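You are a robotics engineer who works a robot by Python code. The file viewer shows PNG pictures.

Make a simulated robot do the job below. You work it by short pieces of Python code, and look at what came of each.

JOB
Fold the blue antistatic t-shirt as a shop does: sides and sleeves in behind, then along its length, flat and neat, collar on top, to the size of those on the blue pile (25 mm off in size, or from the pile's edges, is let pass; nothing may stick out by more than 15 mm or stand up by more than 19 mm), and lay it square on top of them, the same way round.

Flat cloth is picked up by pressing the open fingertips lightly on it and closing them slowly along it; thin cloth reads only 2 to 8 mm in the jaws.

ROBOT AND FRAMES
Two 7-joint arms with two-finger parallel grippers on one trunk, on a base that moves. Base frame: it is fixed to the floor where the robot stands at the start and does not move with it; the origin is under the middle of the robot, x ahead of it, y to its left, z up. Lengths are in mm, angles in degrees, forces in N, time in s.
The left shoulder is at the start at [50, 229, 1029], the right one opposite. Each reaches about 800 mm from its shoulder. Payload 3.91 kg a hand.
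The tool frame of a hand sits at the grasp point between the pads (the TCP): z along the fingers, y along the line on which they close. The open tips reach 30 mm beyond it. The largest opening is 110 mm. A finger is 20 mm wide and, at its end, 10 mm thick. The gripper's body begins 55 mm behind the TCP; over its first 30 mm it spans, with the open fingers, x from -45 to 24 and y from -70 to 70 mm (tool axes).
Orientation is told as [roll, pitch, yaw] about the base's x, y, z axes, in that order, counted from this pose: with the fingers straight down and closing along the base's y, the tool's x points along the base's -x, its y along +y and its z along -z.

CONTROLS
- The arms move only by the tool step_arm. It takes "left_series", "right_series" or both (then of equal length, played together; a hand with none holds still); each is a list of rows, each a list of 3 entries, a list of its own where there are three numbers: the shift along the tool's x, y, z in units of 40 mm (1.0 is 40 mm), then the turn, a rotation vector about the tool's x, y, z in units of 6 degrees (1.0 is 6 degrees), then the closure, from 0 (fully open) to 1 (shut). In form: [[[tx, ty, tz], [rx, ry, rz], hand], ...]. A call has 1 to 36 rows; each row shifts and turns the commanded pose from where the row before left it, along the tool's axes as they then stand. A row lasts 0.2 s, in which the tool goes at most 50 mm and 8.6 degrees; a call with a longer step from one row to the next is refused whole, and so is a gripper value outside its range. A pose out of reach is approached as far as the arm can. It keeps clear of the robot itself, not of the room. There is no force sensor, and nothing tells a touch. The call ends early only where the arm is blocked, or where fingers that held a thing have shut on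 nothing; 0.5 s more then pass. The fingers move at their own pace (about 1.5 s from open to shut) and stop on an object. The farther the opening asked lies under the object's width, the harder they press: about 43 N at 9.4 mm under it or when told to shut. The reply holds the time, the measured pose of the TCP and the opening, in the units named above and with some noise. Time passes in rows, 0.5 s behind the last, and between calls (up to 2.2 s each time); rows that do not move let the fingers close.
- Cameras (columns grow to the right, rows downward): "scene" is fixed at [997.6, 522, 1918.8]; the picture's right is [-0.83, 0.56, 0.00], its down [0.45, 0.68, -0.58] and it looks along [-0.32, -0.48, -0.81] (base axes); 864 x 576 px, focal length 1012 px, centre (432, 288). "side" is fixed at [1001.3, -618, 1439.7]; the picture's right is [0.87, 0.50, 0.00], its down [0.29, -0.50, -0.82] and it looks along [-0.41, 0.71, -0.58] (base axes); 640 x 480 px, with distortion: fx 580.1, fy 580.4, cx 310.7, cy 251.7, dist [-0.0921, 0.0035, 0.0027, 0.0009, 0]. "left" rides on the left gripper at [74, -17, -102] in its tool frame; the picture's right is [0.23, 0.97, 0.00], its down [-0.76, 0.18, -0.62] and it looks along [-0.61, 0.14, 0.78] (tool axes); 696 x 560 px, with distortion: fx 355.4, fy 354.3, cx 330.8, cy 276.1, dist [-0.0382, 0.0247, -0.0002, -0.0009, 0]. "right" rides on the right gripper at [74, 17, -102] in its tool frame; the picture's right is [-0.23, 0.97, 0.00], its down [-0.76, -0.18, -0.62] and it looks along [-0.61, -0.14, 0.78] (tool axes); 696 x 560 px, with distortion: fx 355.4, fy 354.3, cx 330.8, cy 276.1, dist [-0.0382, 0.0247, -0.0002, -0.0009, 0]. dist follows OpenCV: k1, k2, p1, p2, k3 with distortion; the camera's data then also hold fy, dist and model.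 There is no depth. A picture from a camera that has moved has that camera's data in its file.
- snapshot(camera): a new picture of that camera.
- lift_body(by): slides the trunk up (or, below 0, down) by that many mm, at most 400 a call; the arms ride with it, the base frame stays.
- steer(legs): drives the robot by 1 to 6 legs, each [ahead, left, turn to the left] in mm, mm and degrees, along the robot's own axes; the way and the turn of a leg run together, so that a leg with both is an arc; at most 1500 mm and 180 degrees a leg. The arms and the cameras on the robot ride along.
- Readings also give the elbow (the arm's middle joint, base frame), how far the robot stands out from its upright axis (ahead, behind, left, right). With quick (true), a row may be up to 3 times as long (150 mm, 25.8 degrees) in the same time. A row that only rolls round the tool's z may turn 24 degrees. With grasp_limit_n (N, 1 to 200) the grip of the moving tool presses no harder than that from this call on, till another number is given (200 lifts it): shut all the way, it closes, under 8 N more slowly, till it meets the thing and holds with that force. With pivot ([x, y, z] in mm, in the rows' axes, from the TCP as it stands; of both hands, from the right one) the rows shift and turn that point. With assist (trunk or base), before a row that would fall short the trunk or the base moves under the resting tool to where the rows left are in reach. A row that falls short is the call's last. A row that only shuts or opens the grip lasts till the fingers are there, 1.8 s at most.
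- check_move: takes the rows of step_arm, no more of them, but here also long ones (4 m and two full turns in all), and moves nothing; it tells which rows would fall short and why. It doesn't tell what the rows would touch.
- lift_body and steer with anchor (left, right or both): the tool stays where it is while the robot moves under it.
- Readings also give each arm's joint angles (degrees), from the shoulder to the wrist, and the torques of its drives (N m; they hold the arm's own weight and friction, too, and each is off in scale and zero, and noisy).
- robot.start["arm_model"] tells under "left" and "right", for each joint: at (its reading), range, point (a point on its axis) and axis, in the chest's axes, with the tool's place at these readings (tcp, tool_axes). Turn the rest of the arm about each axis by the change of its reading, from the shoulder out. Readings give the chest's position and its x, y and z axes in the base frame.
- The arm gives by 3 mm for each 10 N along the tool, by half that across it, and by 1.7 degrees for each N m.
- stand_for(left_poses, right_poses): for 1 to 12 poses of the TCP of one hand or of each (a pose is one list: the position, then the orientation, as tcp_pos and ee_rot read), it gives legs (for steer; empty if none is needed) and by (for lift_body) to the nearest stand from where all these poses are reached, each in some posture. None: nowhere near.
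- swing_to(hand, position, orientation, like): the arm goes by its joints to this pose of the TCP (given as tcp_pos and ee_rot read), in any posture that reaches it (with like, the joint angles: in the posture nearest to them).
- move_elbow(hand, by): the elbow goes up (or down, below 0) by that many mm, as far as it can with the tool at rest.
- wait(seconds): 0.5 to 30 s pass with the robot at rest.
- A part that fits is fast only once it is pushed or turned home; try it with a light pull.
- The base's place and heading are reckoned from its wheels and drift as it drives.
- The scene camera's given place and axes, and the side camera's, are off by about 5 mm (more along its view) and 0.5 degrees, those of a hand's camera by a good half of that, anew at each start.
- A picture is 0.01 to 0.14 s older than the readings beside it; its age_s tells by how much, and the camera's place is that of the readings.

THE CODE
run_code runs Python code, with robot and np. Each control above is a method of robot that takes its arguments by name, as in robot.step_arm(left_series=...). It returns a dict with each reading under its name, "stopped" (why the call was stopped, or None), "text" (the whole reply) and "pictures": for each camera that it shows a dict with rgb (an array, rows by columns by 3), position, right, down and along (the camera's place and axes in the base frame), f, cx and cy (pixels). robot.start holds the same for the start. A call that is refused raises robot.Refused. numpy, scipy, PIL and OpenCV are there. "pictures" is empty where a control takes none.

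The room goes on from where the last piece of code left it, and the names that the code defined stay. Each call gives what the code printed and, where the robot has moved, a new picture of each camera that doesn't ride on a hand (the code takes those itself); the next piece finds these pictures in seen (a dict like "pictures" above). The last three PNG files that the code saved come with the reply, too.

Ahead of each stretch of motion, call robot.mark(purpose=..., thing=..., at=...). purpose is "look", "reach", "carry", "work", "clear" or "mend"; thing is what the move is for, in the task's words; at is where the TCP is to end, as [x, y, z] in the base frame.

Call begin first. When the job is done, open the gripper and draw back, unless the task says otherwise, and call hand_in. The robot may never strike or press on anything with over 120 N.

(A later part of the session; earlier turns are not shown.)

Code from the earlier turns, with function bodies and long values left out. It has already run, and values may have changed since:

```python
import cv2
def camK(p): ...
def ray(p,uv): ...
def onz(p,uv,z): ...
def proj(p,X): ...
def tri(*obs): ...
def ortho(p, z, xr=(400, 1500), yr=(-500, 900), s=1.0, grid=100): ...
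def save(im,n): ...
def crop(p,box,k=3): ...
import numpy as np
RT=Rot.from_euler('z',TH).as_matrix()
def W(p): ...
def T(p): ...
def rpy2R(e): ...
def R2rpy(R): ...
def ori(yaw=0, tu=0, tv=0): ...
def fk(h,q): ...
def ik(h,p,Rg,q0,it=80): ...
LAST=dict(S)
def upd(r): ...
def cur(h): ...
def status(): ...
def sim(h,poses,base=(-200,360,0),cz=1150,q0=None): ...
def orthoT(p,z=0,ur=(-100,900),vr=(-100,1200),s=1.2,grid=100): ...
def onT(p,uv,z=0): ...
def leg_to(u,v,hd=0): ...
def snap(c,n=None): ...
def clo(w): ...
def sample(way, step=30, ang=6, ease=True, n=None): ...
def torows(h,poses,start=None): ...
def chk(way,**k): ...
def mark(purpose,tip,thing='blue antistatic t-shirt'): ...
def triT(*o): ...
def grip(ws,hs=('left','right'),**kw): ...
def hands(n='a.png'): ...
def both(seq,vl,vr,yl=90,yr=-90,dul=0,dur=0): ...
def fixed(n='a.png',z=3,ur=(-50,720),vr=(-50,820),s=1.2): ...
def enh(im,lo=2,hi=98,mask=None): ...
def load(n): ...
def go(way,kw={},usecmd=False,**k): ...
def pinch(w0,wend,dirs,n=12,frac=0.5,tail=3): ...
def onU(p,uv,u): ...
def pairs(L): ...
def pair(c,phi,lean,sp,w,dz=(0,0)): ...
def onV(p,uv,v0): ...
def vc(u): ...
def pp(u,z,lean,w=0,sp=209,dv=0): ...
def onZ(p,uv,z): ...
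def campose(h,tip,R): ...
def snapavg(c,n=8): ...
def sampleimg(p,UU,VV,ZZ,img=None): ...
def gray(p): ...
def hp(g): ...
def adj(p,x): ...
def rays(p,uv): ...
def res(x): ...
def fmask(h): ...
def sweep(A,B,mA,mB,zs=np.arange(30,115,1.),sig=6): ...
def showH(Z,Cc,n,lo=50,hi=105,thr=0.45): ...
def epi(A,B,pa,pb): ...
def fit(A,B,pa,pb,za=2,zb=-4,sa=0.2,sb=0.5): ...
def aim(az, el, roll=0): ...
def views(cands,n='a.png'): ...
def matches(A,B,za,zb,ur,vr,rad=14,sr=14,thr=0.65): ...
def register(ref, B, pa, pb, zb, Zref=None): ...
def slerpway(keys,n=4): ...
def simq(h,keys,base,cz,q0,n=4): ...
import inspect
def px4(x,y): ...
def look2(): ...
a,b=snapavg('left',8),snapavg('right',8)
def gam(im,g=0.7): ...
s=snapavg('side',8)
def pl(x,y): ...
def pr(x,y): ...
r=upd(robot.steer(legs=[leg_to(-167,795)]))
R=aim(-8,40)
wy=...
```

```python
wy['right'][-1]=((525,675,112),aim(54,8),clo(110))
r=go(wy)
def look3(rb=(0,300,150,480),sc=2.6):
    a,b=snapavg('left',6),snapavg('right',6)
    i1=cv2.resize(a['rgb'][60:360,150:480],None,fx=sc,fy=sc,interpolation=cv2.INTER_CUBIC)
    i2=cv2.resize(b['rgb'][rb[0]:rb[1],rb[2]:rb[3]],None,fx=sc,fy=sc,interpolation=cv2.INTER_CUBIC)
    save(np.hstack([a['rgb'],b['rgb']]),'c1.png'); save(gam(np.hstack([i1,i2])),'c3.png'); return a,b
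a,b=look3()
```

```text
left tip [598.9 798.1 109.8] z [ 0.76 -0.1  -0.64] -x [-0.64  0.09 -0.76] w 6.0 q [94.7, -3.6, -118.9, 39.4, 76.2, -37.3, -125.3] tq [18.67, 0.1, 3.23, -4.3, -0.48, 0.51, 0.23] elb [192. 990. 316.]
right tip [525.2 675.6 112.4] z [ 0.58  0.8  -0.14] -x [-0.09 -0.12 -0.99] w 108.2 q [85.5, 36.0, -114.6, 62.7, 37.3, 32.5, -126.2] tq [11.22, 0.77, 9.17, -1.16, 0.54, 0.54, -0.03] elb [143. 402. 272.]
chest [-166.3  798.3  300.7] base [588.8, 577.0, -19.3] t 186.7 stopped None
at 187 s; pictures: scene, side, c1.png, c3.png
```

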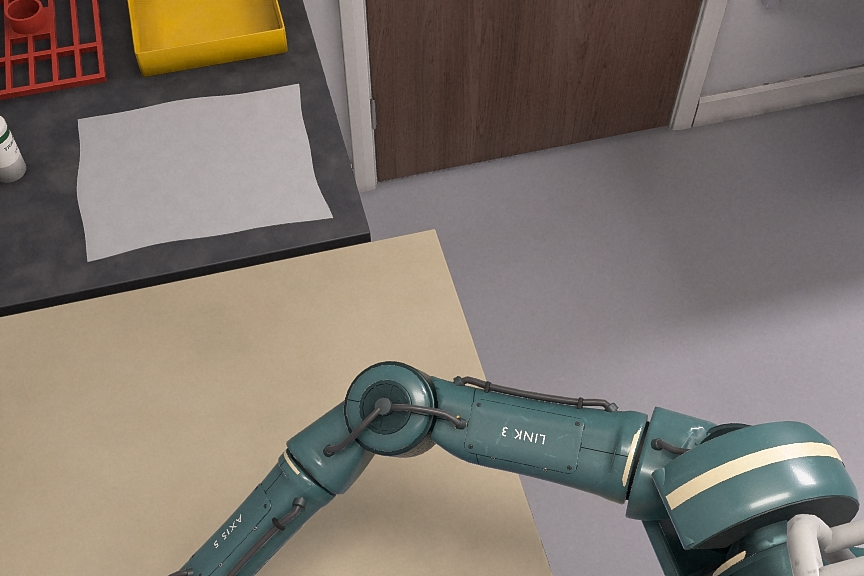

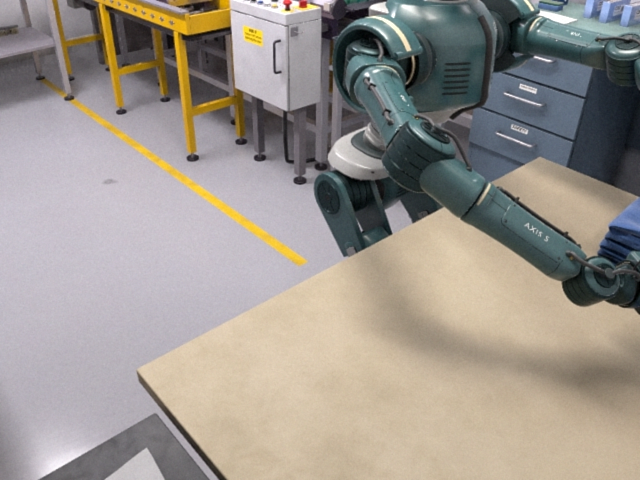

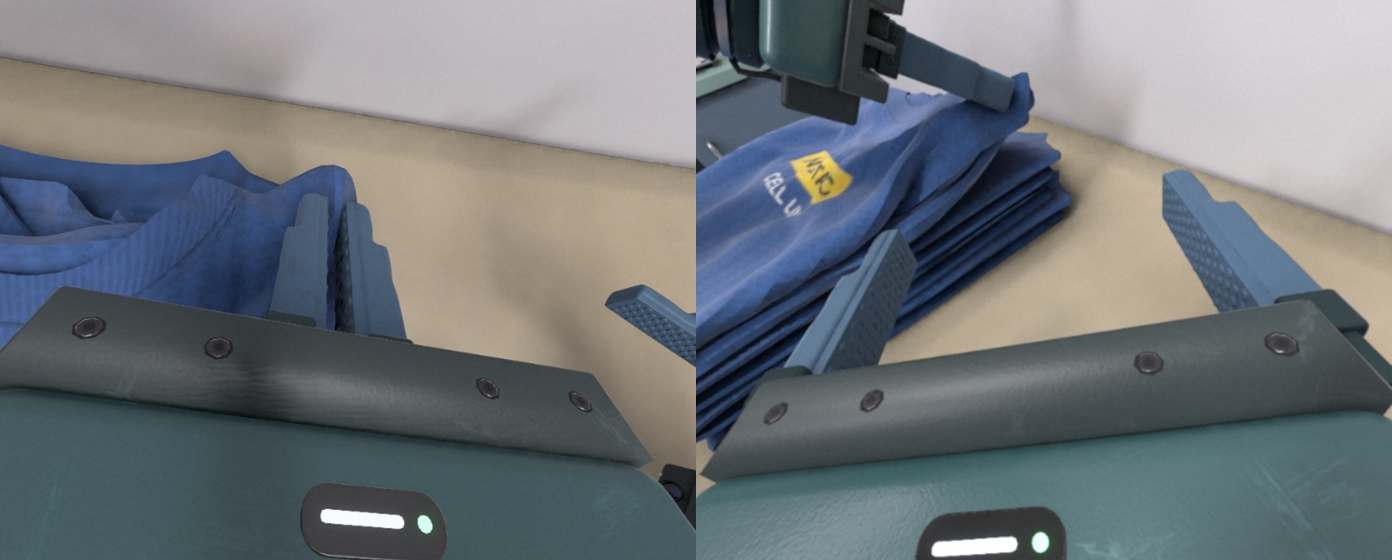

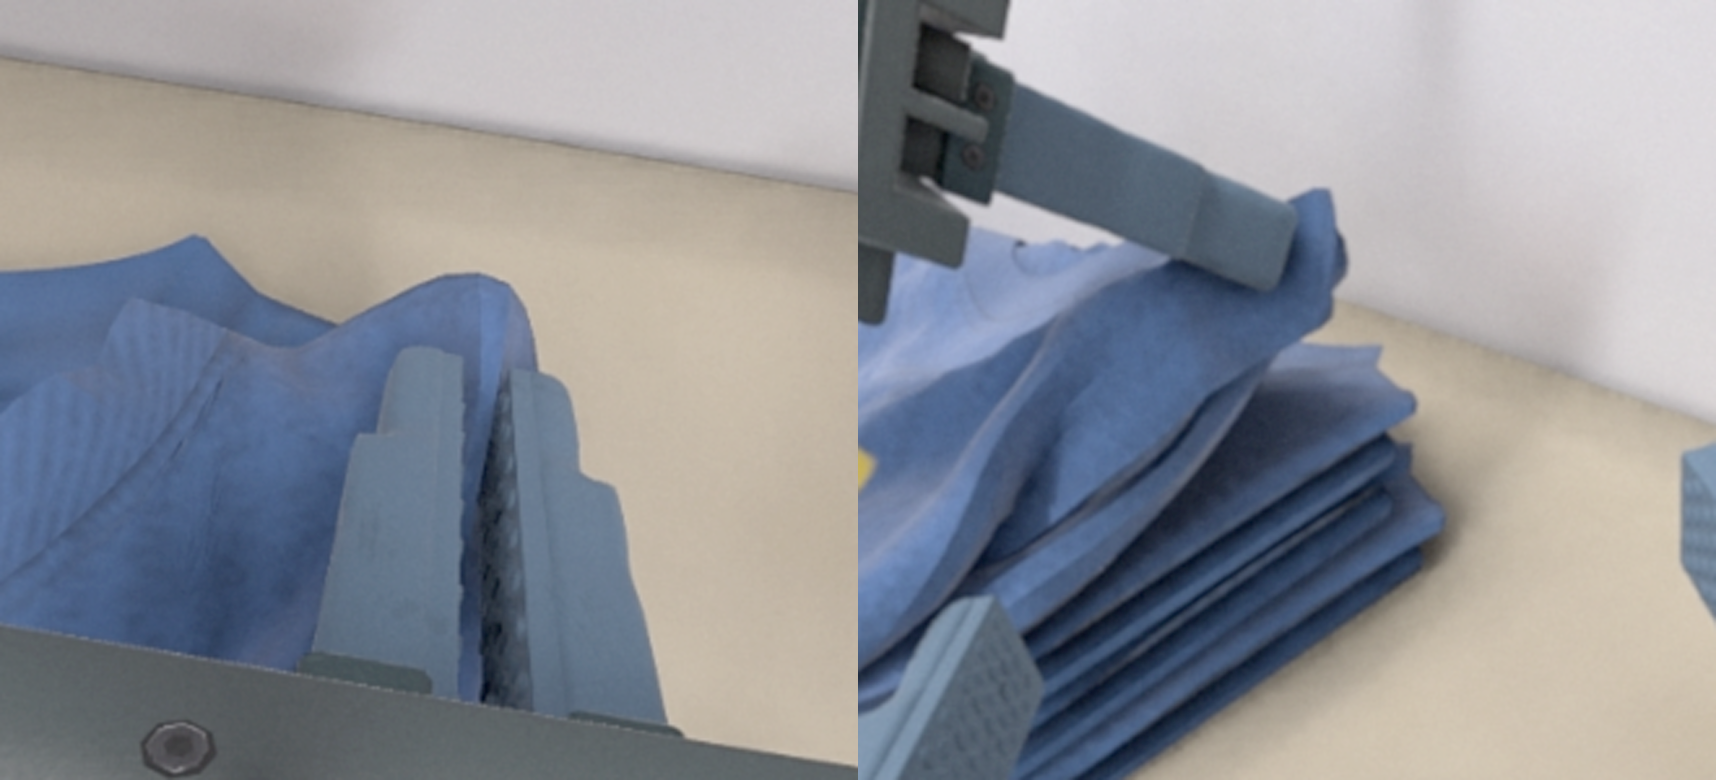

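```python
r=go({'left':[((603,796,78),R,1.0)]})
r=grip([12,20,20],hs=('left',))
a,b=look3(rb=(30,330,150,480))
```

```text
left tip [603.6 795.2  78.8] z [ 0.76 -0.11 -0.64] -x [-0.63  0.09 -0.77] w 6.0 q [90.1, -5.8, -118.8, 33.9, 74.8, -34.3, -126.6] tq [18.41, -0.13, 2.4, -3.64, -0.47, 0.46, 0.25] elb [190. 978. 291.]
right tip [525.1 675.7 112.6] z [ 0.58  0.8  -0.14] -x [-0.09 -0.12 -0.99] w 108.2 q [85.5, 36.0, -114.6, 62.8, 37.3, 32.5, -126.2] tq [11.6, 0.68, 9.1, -1.85, 0.49, 0.68, -0.04] elb [143. 402. 272.]
chest [-166.5  798.3  300.8] base [588.8, 577.0, -19.3] t 187.7 stopped None
left tip [603.4 795.4  78.7] z [ 0.76 -0.11 -0.64] -x [-0.63  0.09 -0.77] w 20.2 q [90.1, -5.8, -118.8, 34.0, 74.7, -34.4, -126.5] tq [18.62, -0.82, 2.9, -4.03, -0.44, 0.47, 0.2] elb [191. 978. 292.]
right tip [525.1 675.7 112.5] z [ 0.58  0.8  -0.14] -x [-0.09 -0.12 -0.99] w 108.2 q [85.5, 36.0, -114.6, 62.8, 37.3, 32.5, -126.2] tq [11.39, 0.75, 8.91, -1.21, 0.52, 0.57, -0.05] elb [143. 402. 272.]
chest [-166.4  798.3  300.7] base [588.8, 577.0, -19.3] t 189.0 stopped None
at 189 s; pictures: scene, side, c1.png, c3.png
```

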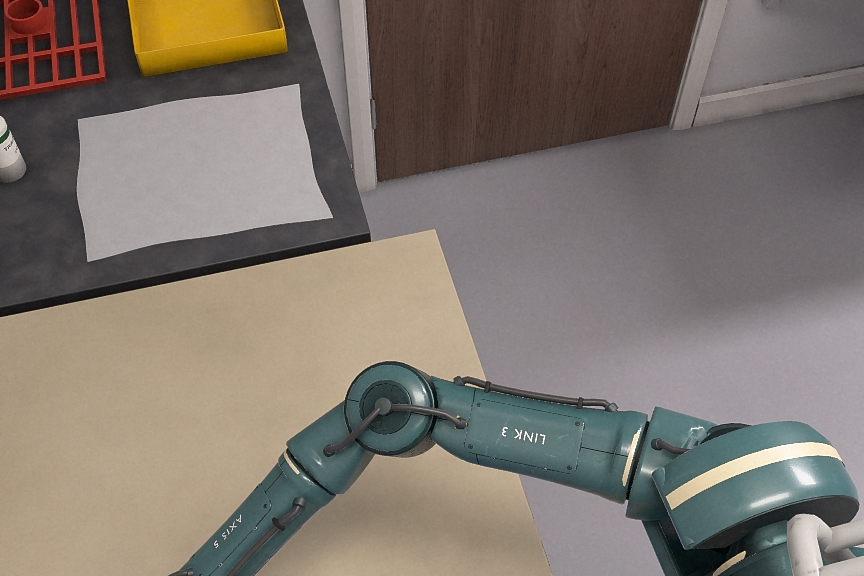

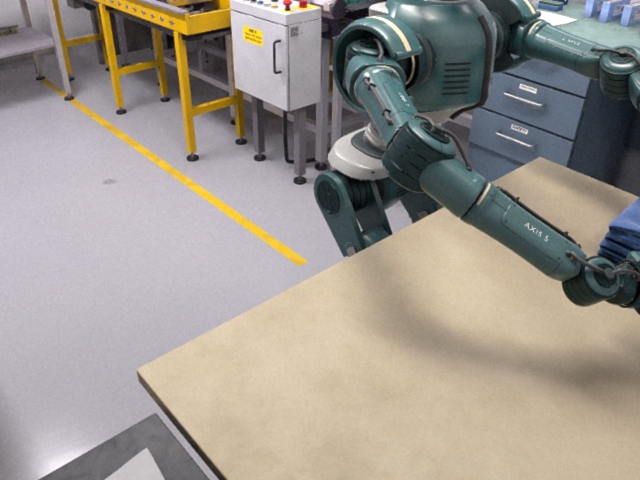

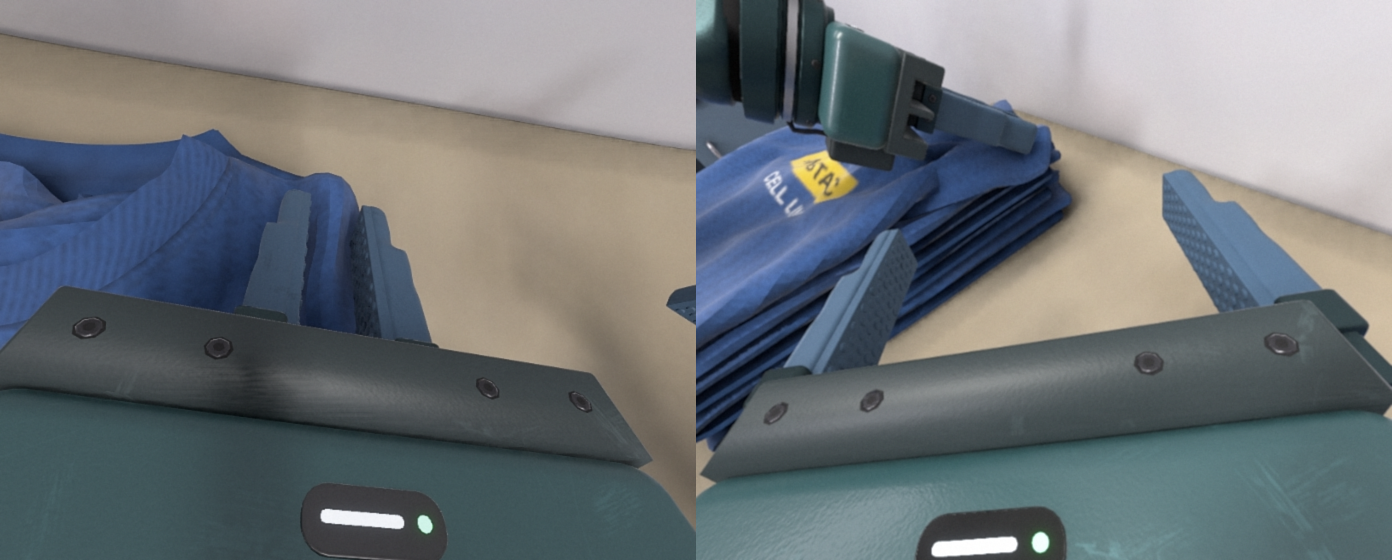

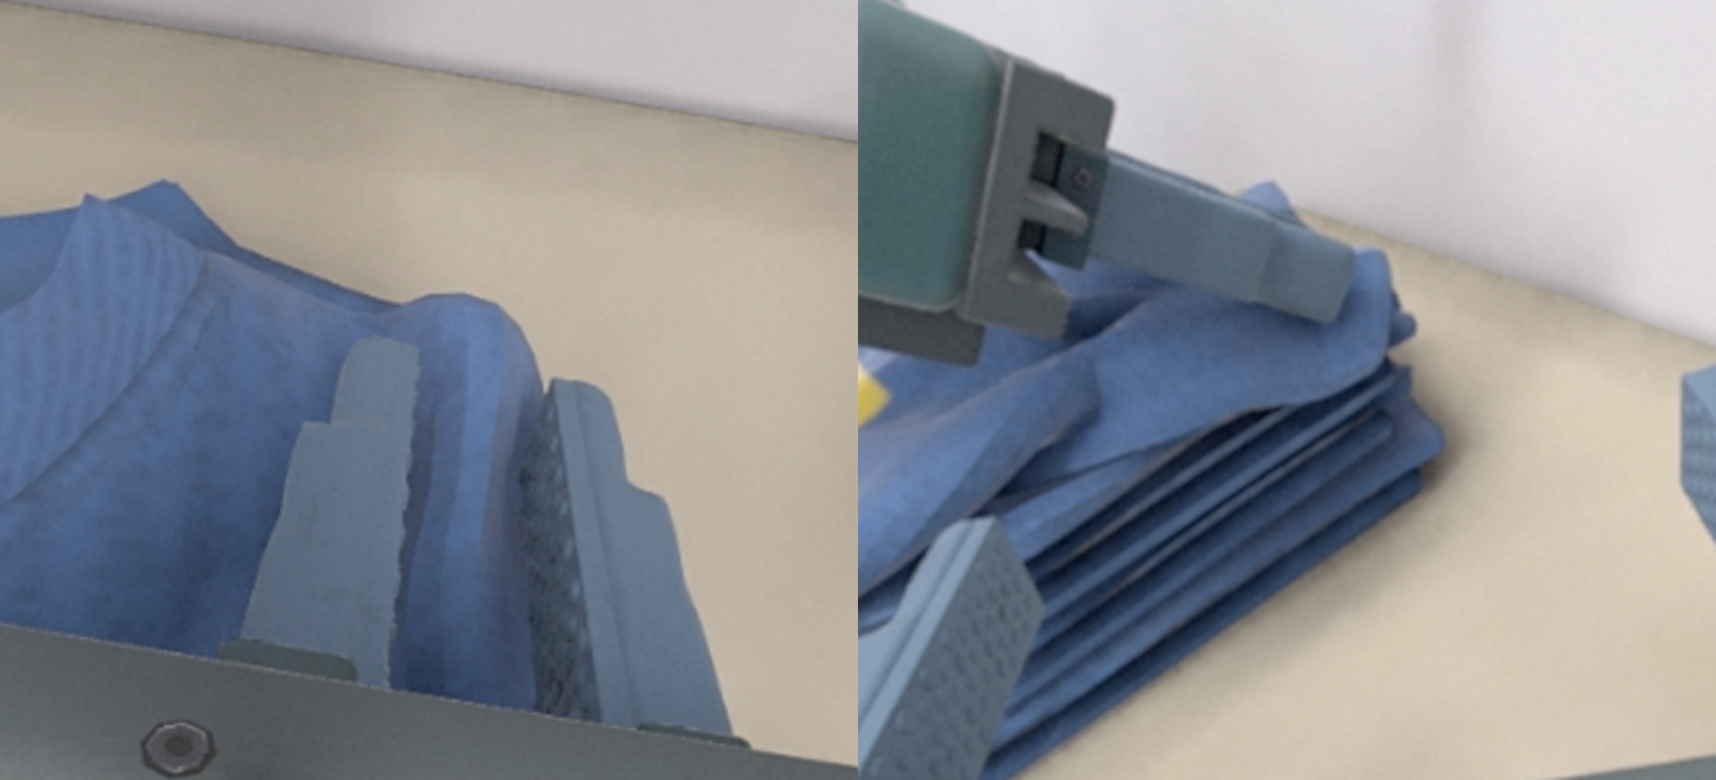

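```python
def ray(p,px):
    K=np.array([[p['f'],0,p['cx']],[0,p.get('fy',p['f']),p['cy']],[0,0,1.]])
    n=cv2.undistortPoints(np.array([[px]],float),K,np.array(p.get('dist',[0]*5),float))[0,0]
    d=np.array(p['right'])*n[0]+np.array(p['down'])*n[1]+np.array(p['along']); 
    o=T(np.array(p['position'],float)); d=RT.T@d
    return o,d/np.linalg.norm(d)
def tri2(*obs):
    A=np.zeros((3,3));B=np.zeros(3);rs=[]
    for p,px in obs:
        o,d=ray(p,px); M=np.eye(3)-np.outer(d,d); A+=M;B+=M@o; rs.append((o,M))
    X=np.linalg.solve(A,B); return X.round(1),[round(float(np.linalg.norm(M@(X-o))),1) for o,M in rs]
zl=lambda x,y:(150+x/2.6,60+y/2.6); zr=lambda x,y:(150+(x-858)/2.6,30+y/2.6)
print('apex',tri2((a,zl(475,297)),(b,zr(1380,250))))
print('outer finger top corner',tri2((a,zl(600,385)),(b,zr(1355,250))))
print('collar tip',tri2((a,zl(88,194)),(b,zr(1272,181))))
save(gam(cv2.resize(b['rgb'][80:230,230:390],None,fx=7,fy=7,interpolation=cv2.INTER_CUBIC),0.6),'c2.png')
```

```text
apex (array([625.8, 794. ,  79.9]), [2.4, 2.4])
outer finger top corner (array([606. , 777.2,  93. ]), [2.0, 2.0])
collar tip (array([630.9, 854. ,  89.6]), [1.5, 1.5])
at 189 s; pictures: c2.png
```

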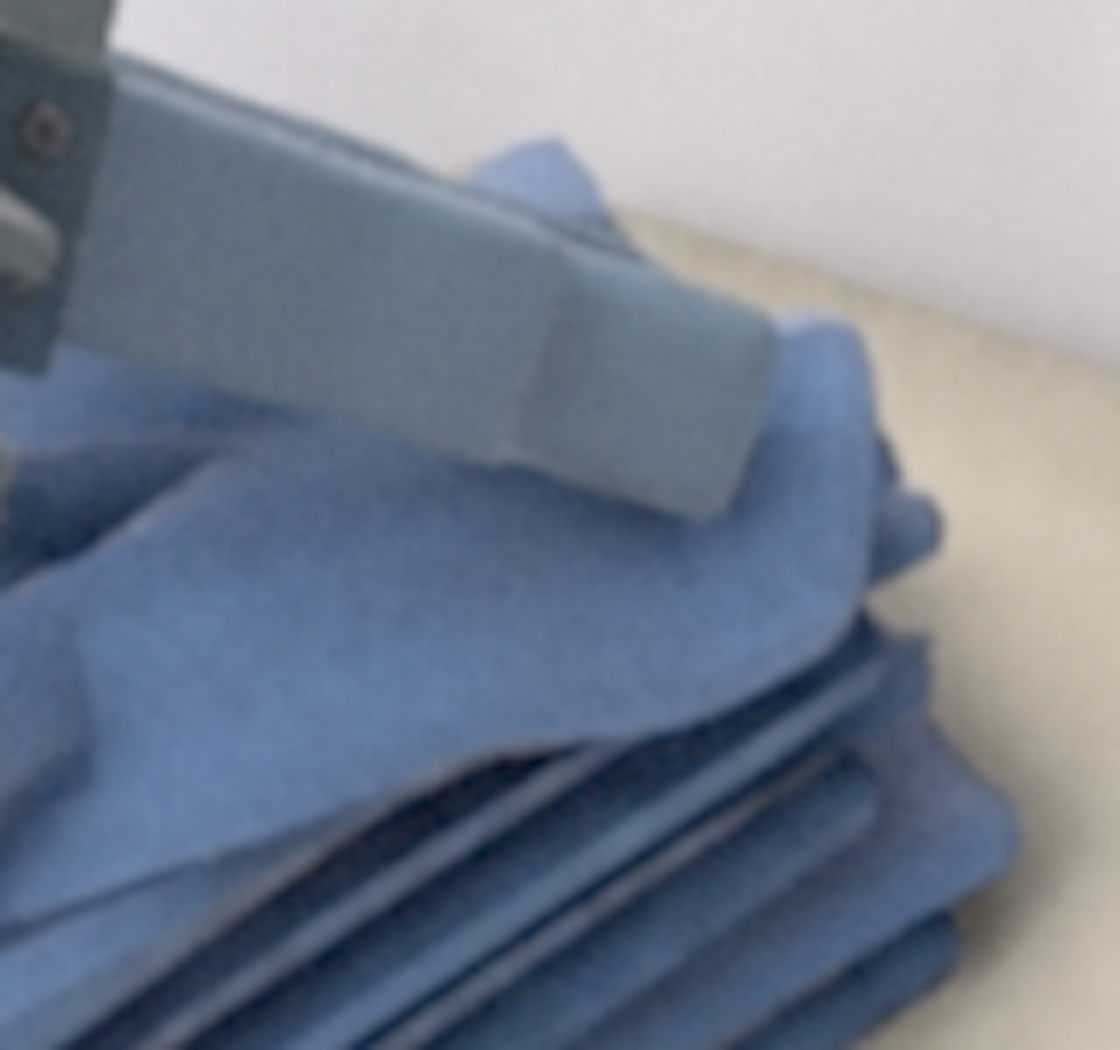

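```python
r=go({'left':[((605,795,76),R,clo(20))]},usecmd=True)
r=grip([14,8,0,0],hs=('left',))
a,b=look3(rb=(30,330,150,480))
```

```text
left tip [605.3 795.1  76.1] z [ 0.76 -0.11 -0.64] -x [-0.63  0.09 -0.77] w 20.2 q [89.3, -6.5, -118.3, 32.1, 75.4, -34.1, -128.1] tq [18.64, -0.81, 2.89, -4.22, -0.43, 0.52, 0.24] elb [190. 975. 287.]
right tip [525.1 675.7 112.5] z [ 0.58  0.8  -0.14] -x [-0.09 -0.12 -0.99] w 108.2 q [85.5, 36.0, -114.6, 62.8, 37.3, 32.5, -126.2] tq [11.59, 0.83, 8.97, -1.25, 0.5, 0.63, 0.0] elb [143. 402. 272.]
chest [-166.3  798.3  300.7] base [588.8, 577.0, -19.3] t 189.7 stopped None
left tip [605.2 795.1  76.3] z [ 0.76 -0.11 -0.64] -x [-0.63  0.09 -0.77] w 3.8 q [89.3, -6.5, -118.3, 32.1, 75.4, -34.1, -128.1] tq [18.27, -0.3, 2.67, -4.09, -0.39, 0.45, 0.21] elb [190. 975. 287.]
right tip [525.1 675.7 112.5] z [ 0.58  0.8  -0.14] -x [-0.09 -0.12 -0.99] w 108.2 q [85.5, 36.0, -114.6, 62.8, 37.3, 32.5, -126.2] tq [11.59, 0.81, 8.96, -1.24, 0.52, 0.62, 0.01] elb [143. 402. 272.]
chest [-166.4  798.3  300.7] base [588.8, 577.0, -19.3] t 196.1 stopped None
at 199 s; pictures: scene, side, c1.png, c3.png
```

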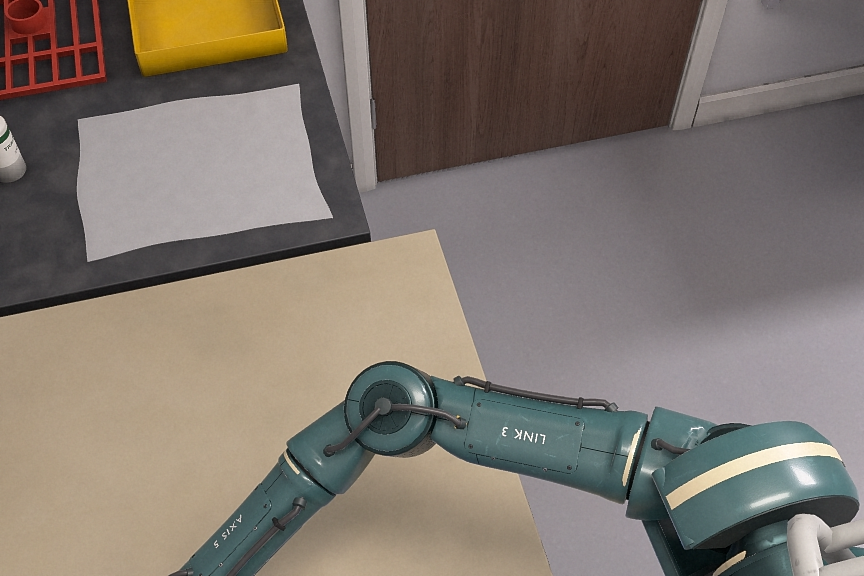

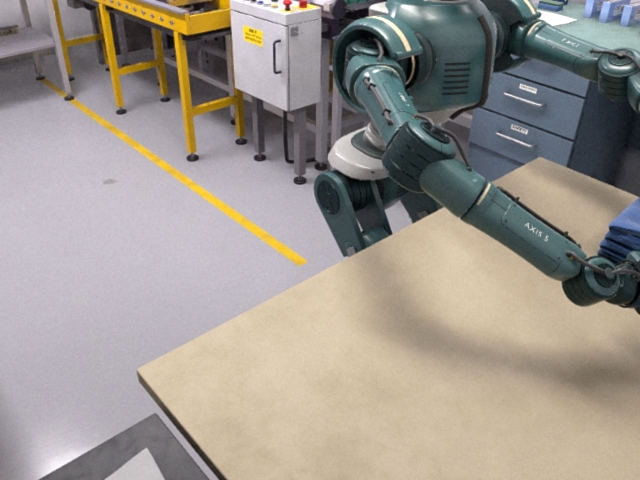

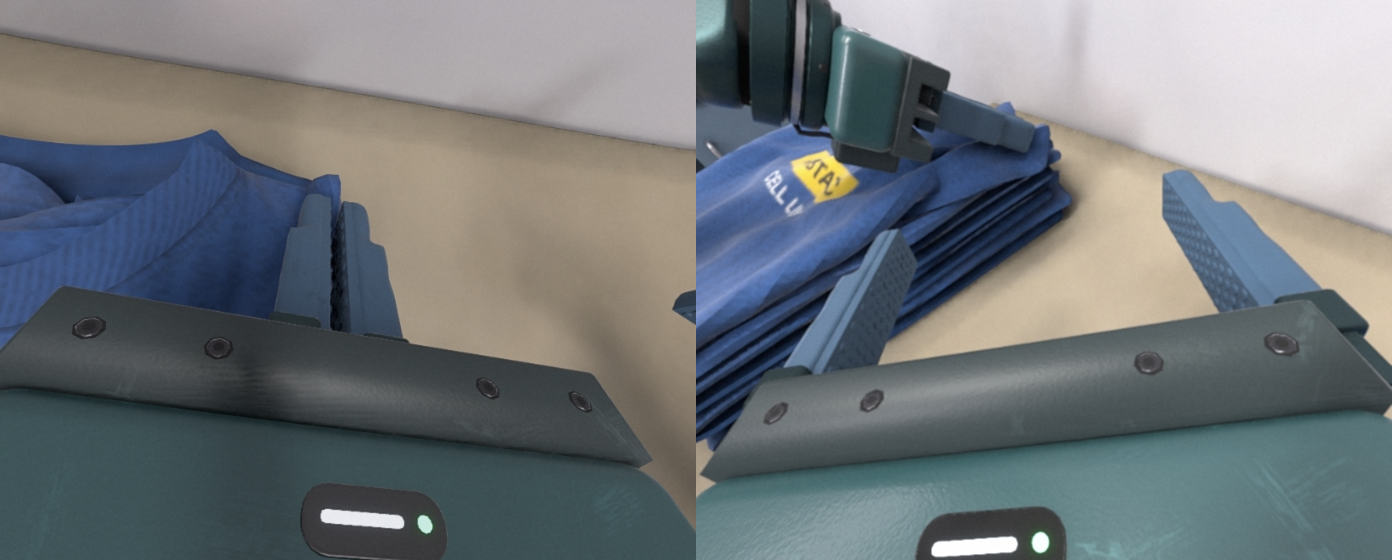

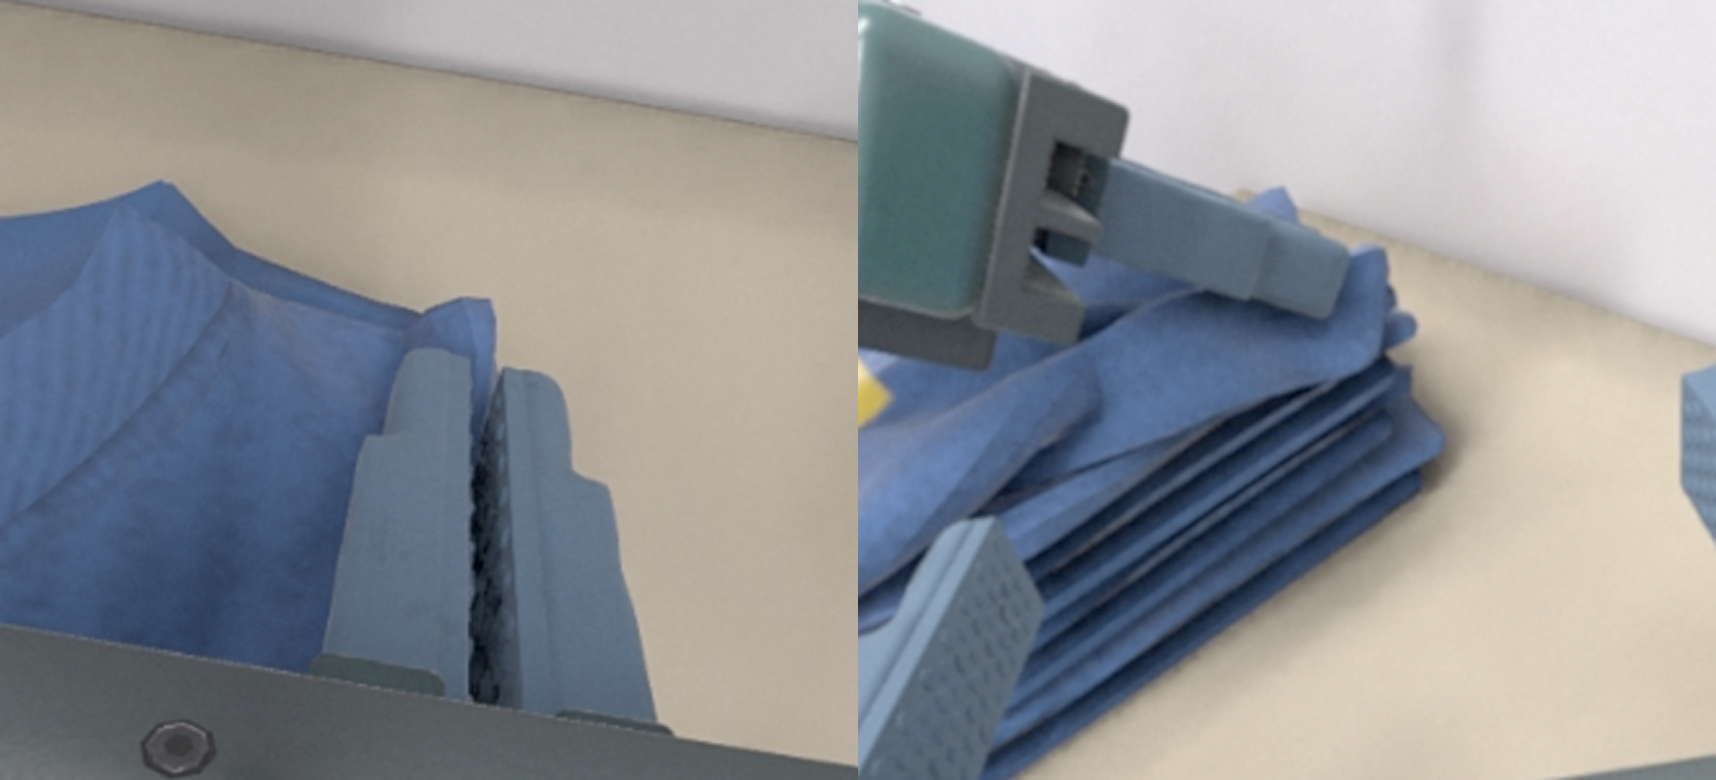

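```python
mark('mend',(580,815,145))
r=go({'left':[((601,797,105),R,1.0),((580,815,145),aim(-3,41),1.0)]},usecmd=True)
a,b=look3(rb=(0,300,150,480))
```

```text
left tip [580.2 814.9 145.8] z [ 0.75 -0.04 -0.66] -x [-0.66  0.04 -0.75] w 3.8 q [102.0, 0.5, -120.1, 50.7, 74.6, -43.9, -115.8] tq [18.46, 0.94, 3.68, -4.41, -0.62, 0.28, 0.24] elb [ 189. 1013.  355.]
right tip [525.1 675.7 112.4] z [ 0.58  0.8  -0.14] -x [-0.09 -0.12 -0.99] w 108.2 q [85.5, 36.0, -114.6, 62.8, 37.3, 32.5, -126.2] tq [11.87, 1.29, 8.92, -1.07, 0.52, 0.63, -0.03] elb [144. 401. 272.]
chest [-166.3  798.3  300.5] base [588.8, 577.0, -19.3] t 200.0 stopped None
at 200 s; pictures: scene, side, c1.png, c3.png
```

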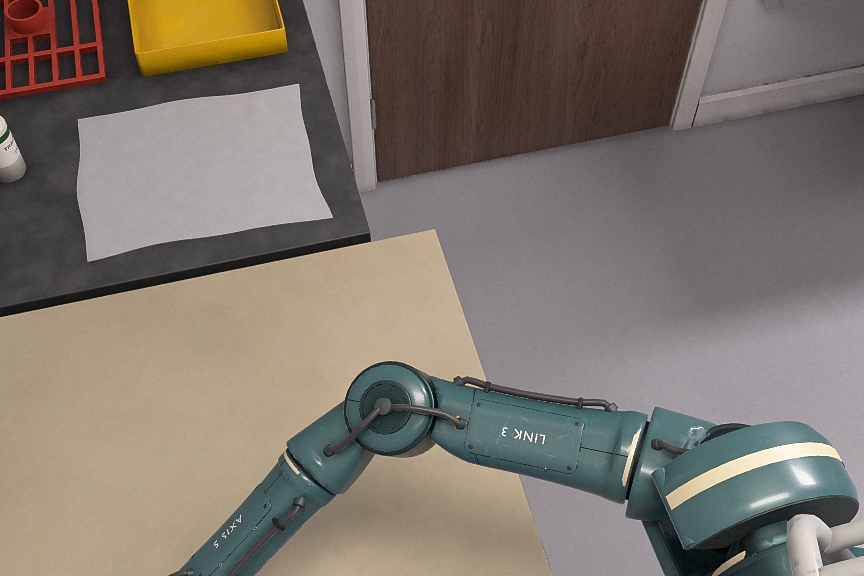

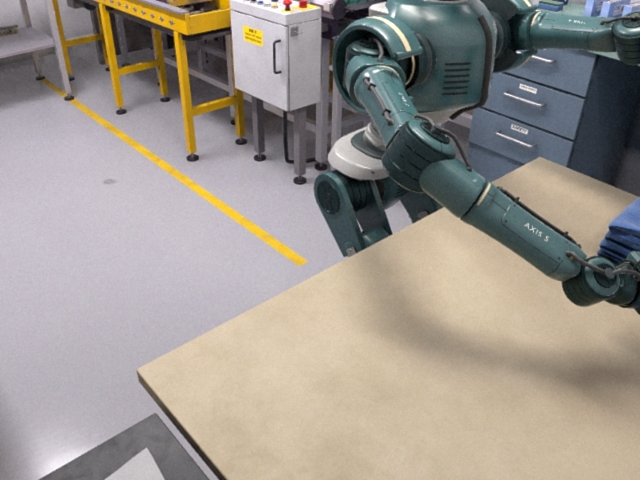

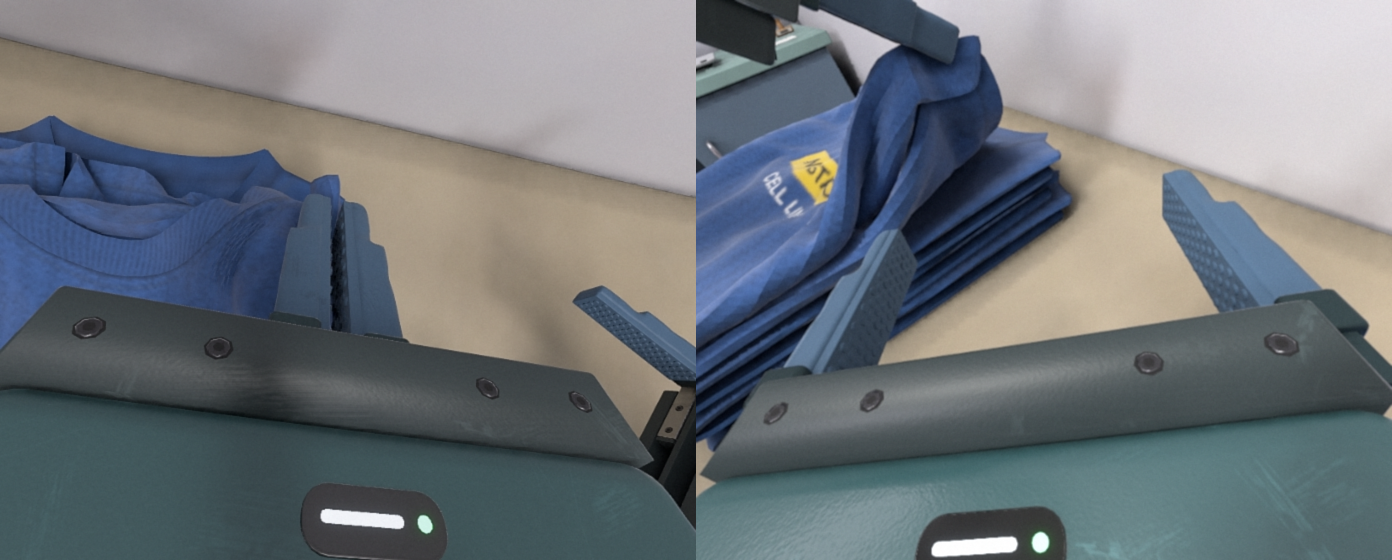

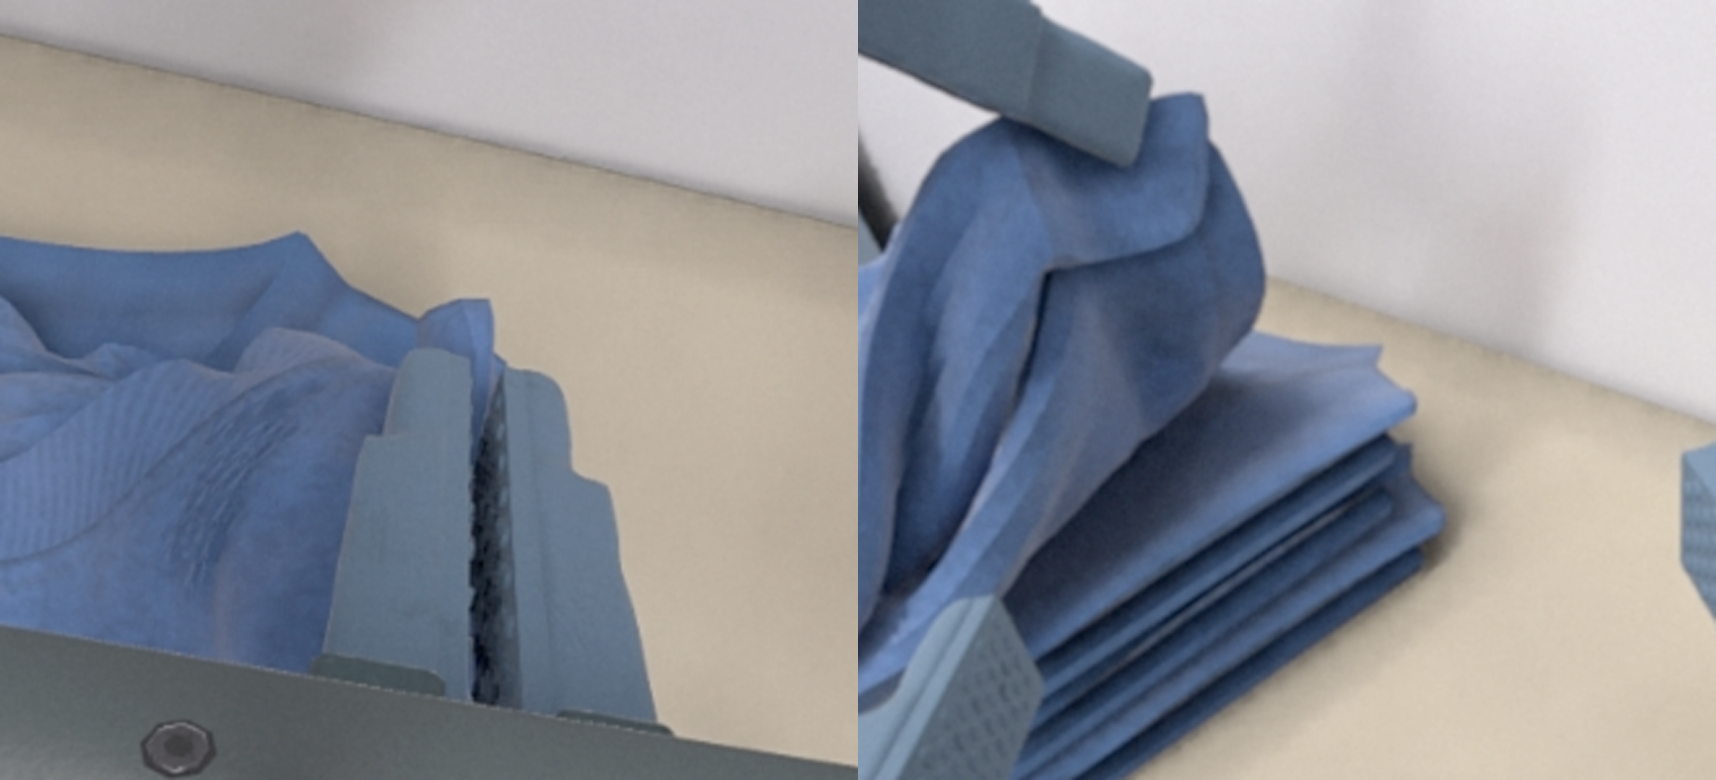

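```python
La,Ra=snapavg('left',10),snapavg('right',10)
save(gam(orthoT(Ra,62,(280,660),(740,1000),s=0.4,grid=20)),'c2.png')
save(gam(cv2.resize(Ra['rgb'][20:460,0:400],None,fx=2.8,fy=2.8,interpolation=cv2.INTER_CUBIC),0.6),'c3.png')
save(gam(cv2.resize(La['rgb'][100:340,0:380],None,fx=3.6,fy=3.6,interpolation=cv2.INTER_CUBIC),0.6),'c1.png')
```

```text
at 200 s; pictures: c2.png, c3.png, c1.png
```

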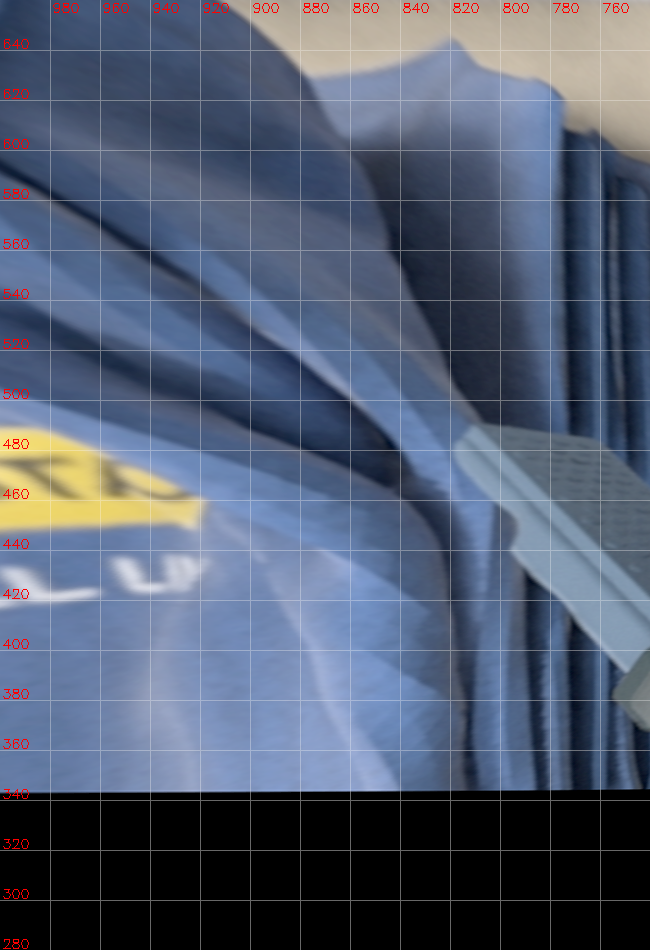

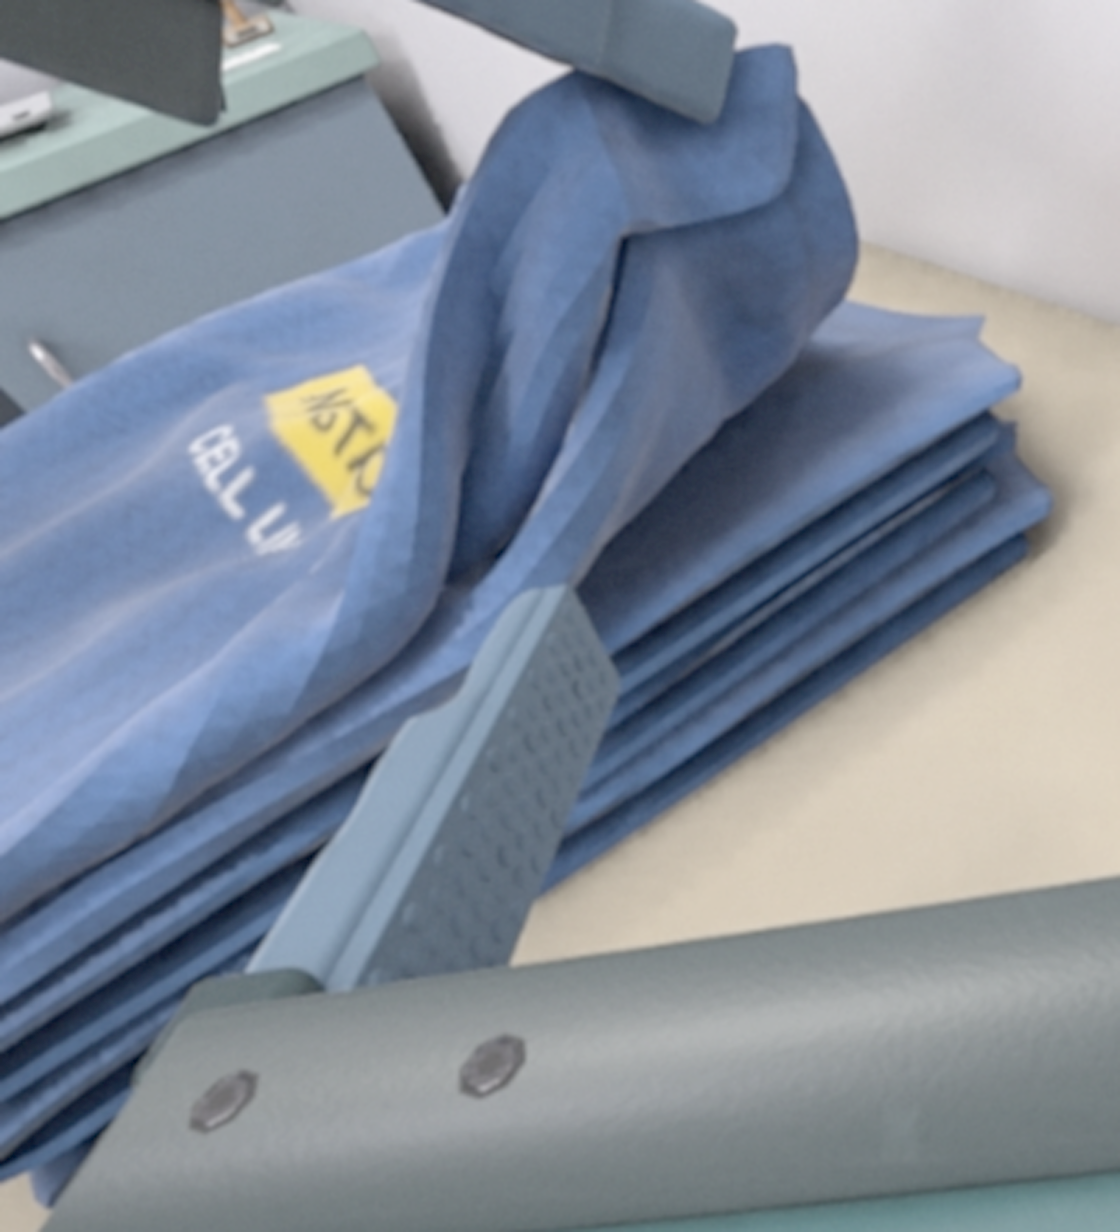

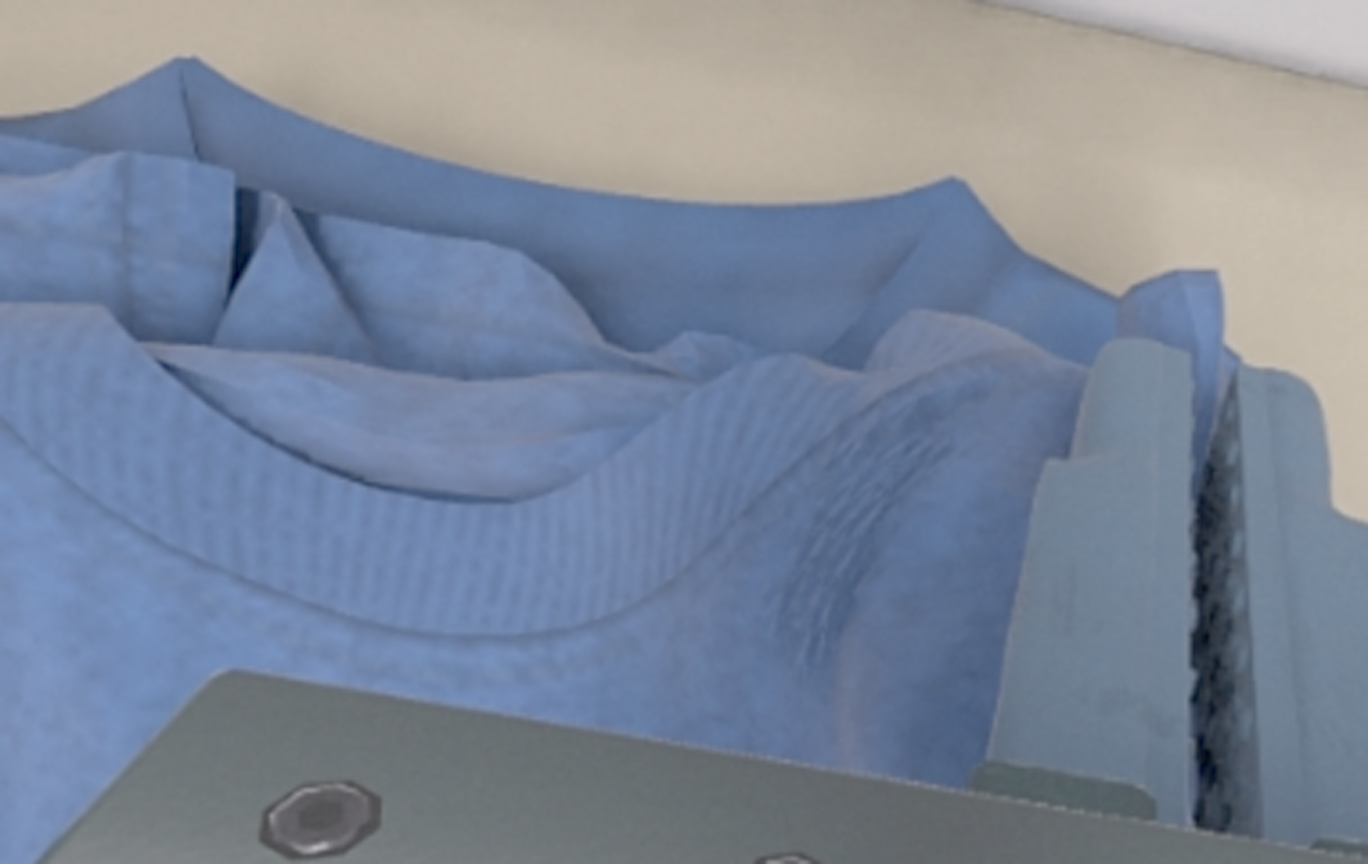

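```python
Rp=aim(72,22)
wy={'right':[((480,735,108),aim(64,16),clo(40)),((466,790,95),Rp,clo(6)),((468,806,80),Rp,1.0)]}
chk(wy)
w2={'right':wy['right']+[((468,806,66),Rp,1.0)]}
chk(w2)
```

```text
7 rows: every row is in reach
7 rows: every row is in reach
at 200 s; pictures: scene, side
```

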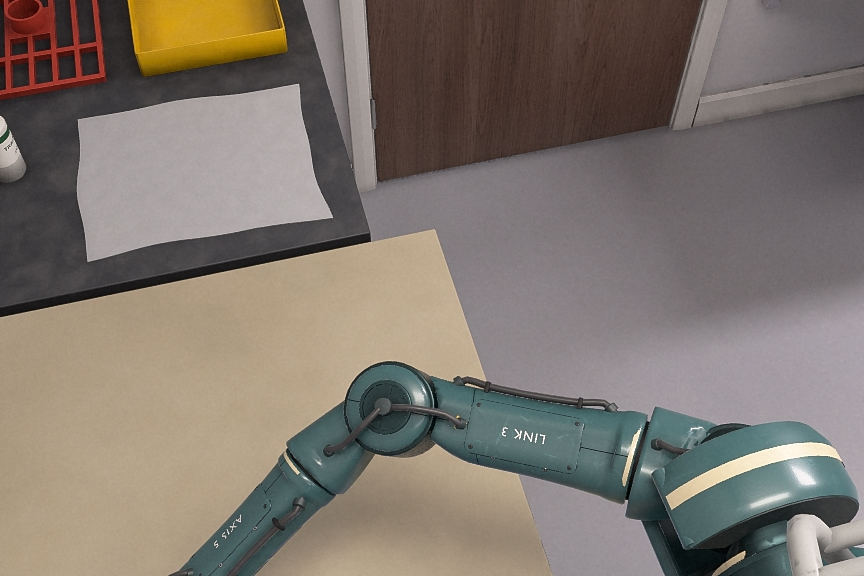

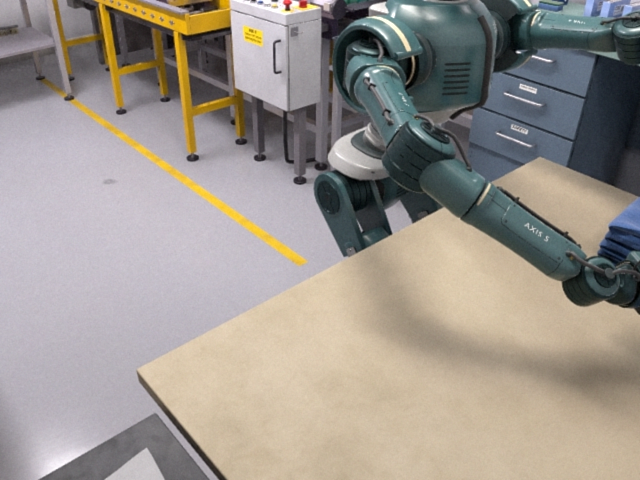

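```python
mark('mend',(468,806,66))
r=go({'right':[((485,725,108),aim(63,15),clo(45)),((465,782,92),Rp,1.0)]},step=16)
Rb=snapavg('right',8)
save(gam(cv2.resize(Rb['rgb'][0:380,80:620],None,fx=2.4,fy=2.4,interpolation=cv2.INTER_CUBIC),0.6),'c3.png')
save(gam(orthoT(Rb,62,(380,660),(740,940),s=0.3,grid=20)),'c2.png')
```

```text
left tip [580.4 814.6 145.3] z [ 0.75 -0.04 -0.66] -x [-0.66  0.04 -0.75] w 3.8 q [101.9, 0.4, -120.2, 50.6, 74.6, -43.8, -115.8] tq [17.9, 0.31, 3.85, -4.67, -0.55, 0.37, 0.18] elb [ 189. 1012.  355.]
right tip [465.3 782.3  91.9] z [ 0.29  0.88 -0.37] -x [-0.11 -0.35 -0.93] w 0.0 q [95.6, 24.1, -128.5, 65.8, 26.3, 35.0, -111.8] tq [11.62, 0.52, 8.56, -2.48, 0.55, 0.42, -0.03] elb [172. 456. 317.]
chest [-166.3  798.4  300.8] base [588.8, 577.0, -19.3] t 202.2 stopped None
at 202 s; pictures: scene, side, c3.png, c2.png
```

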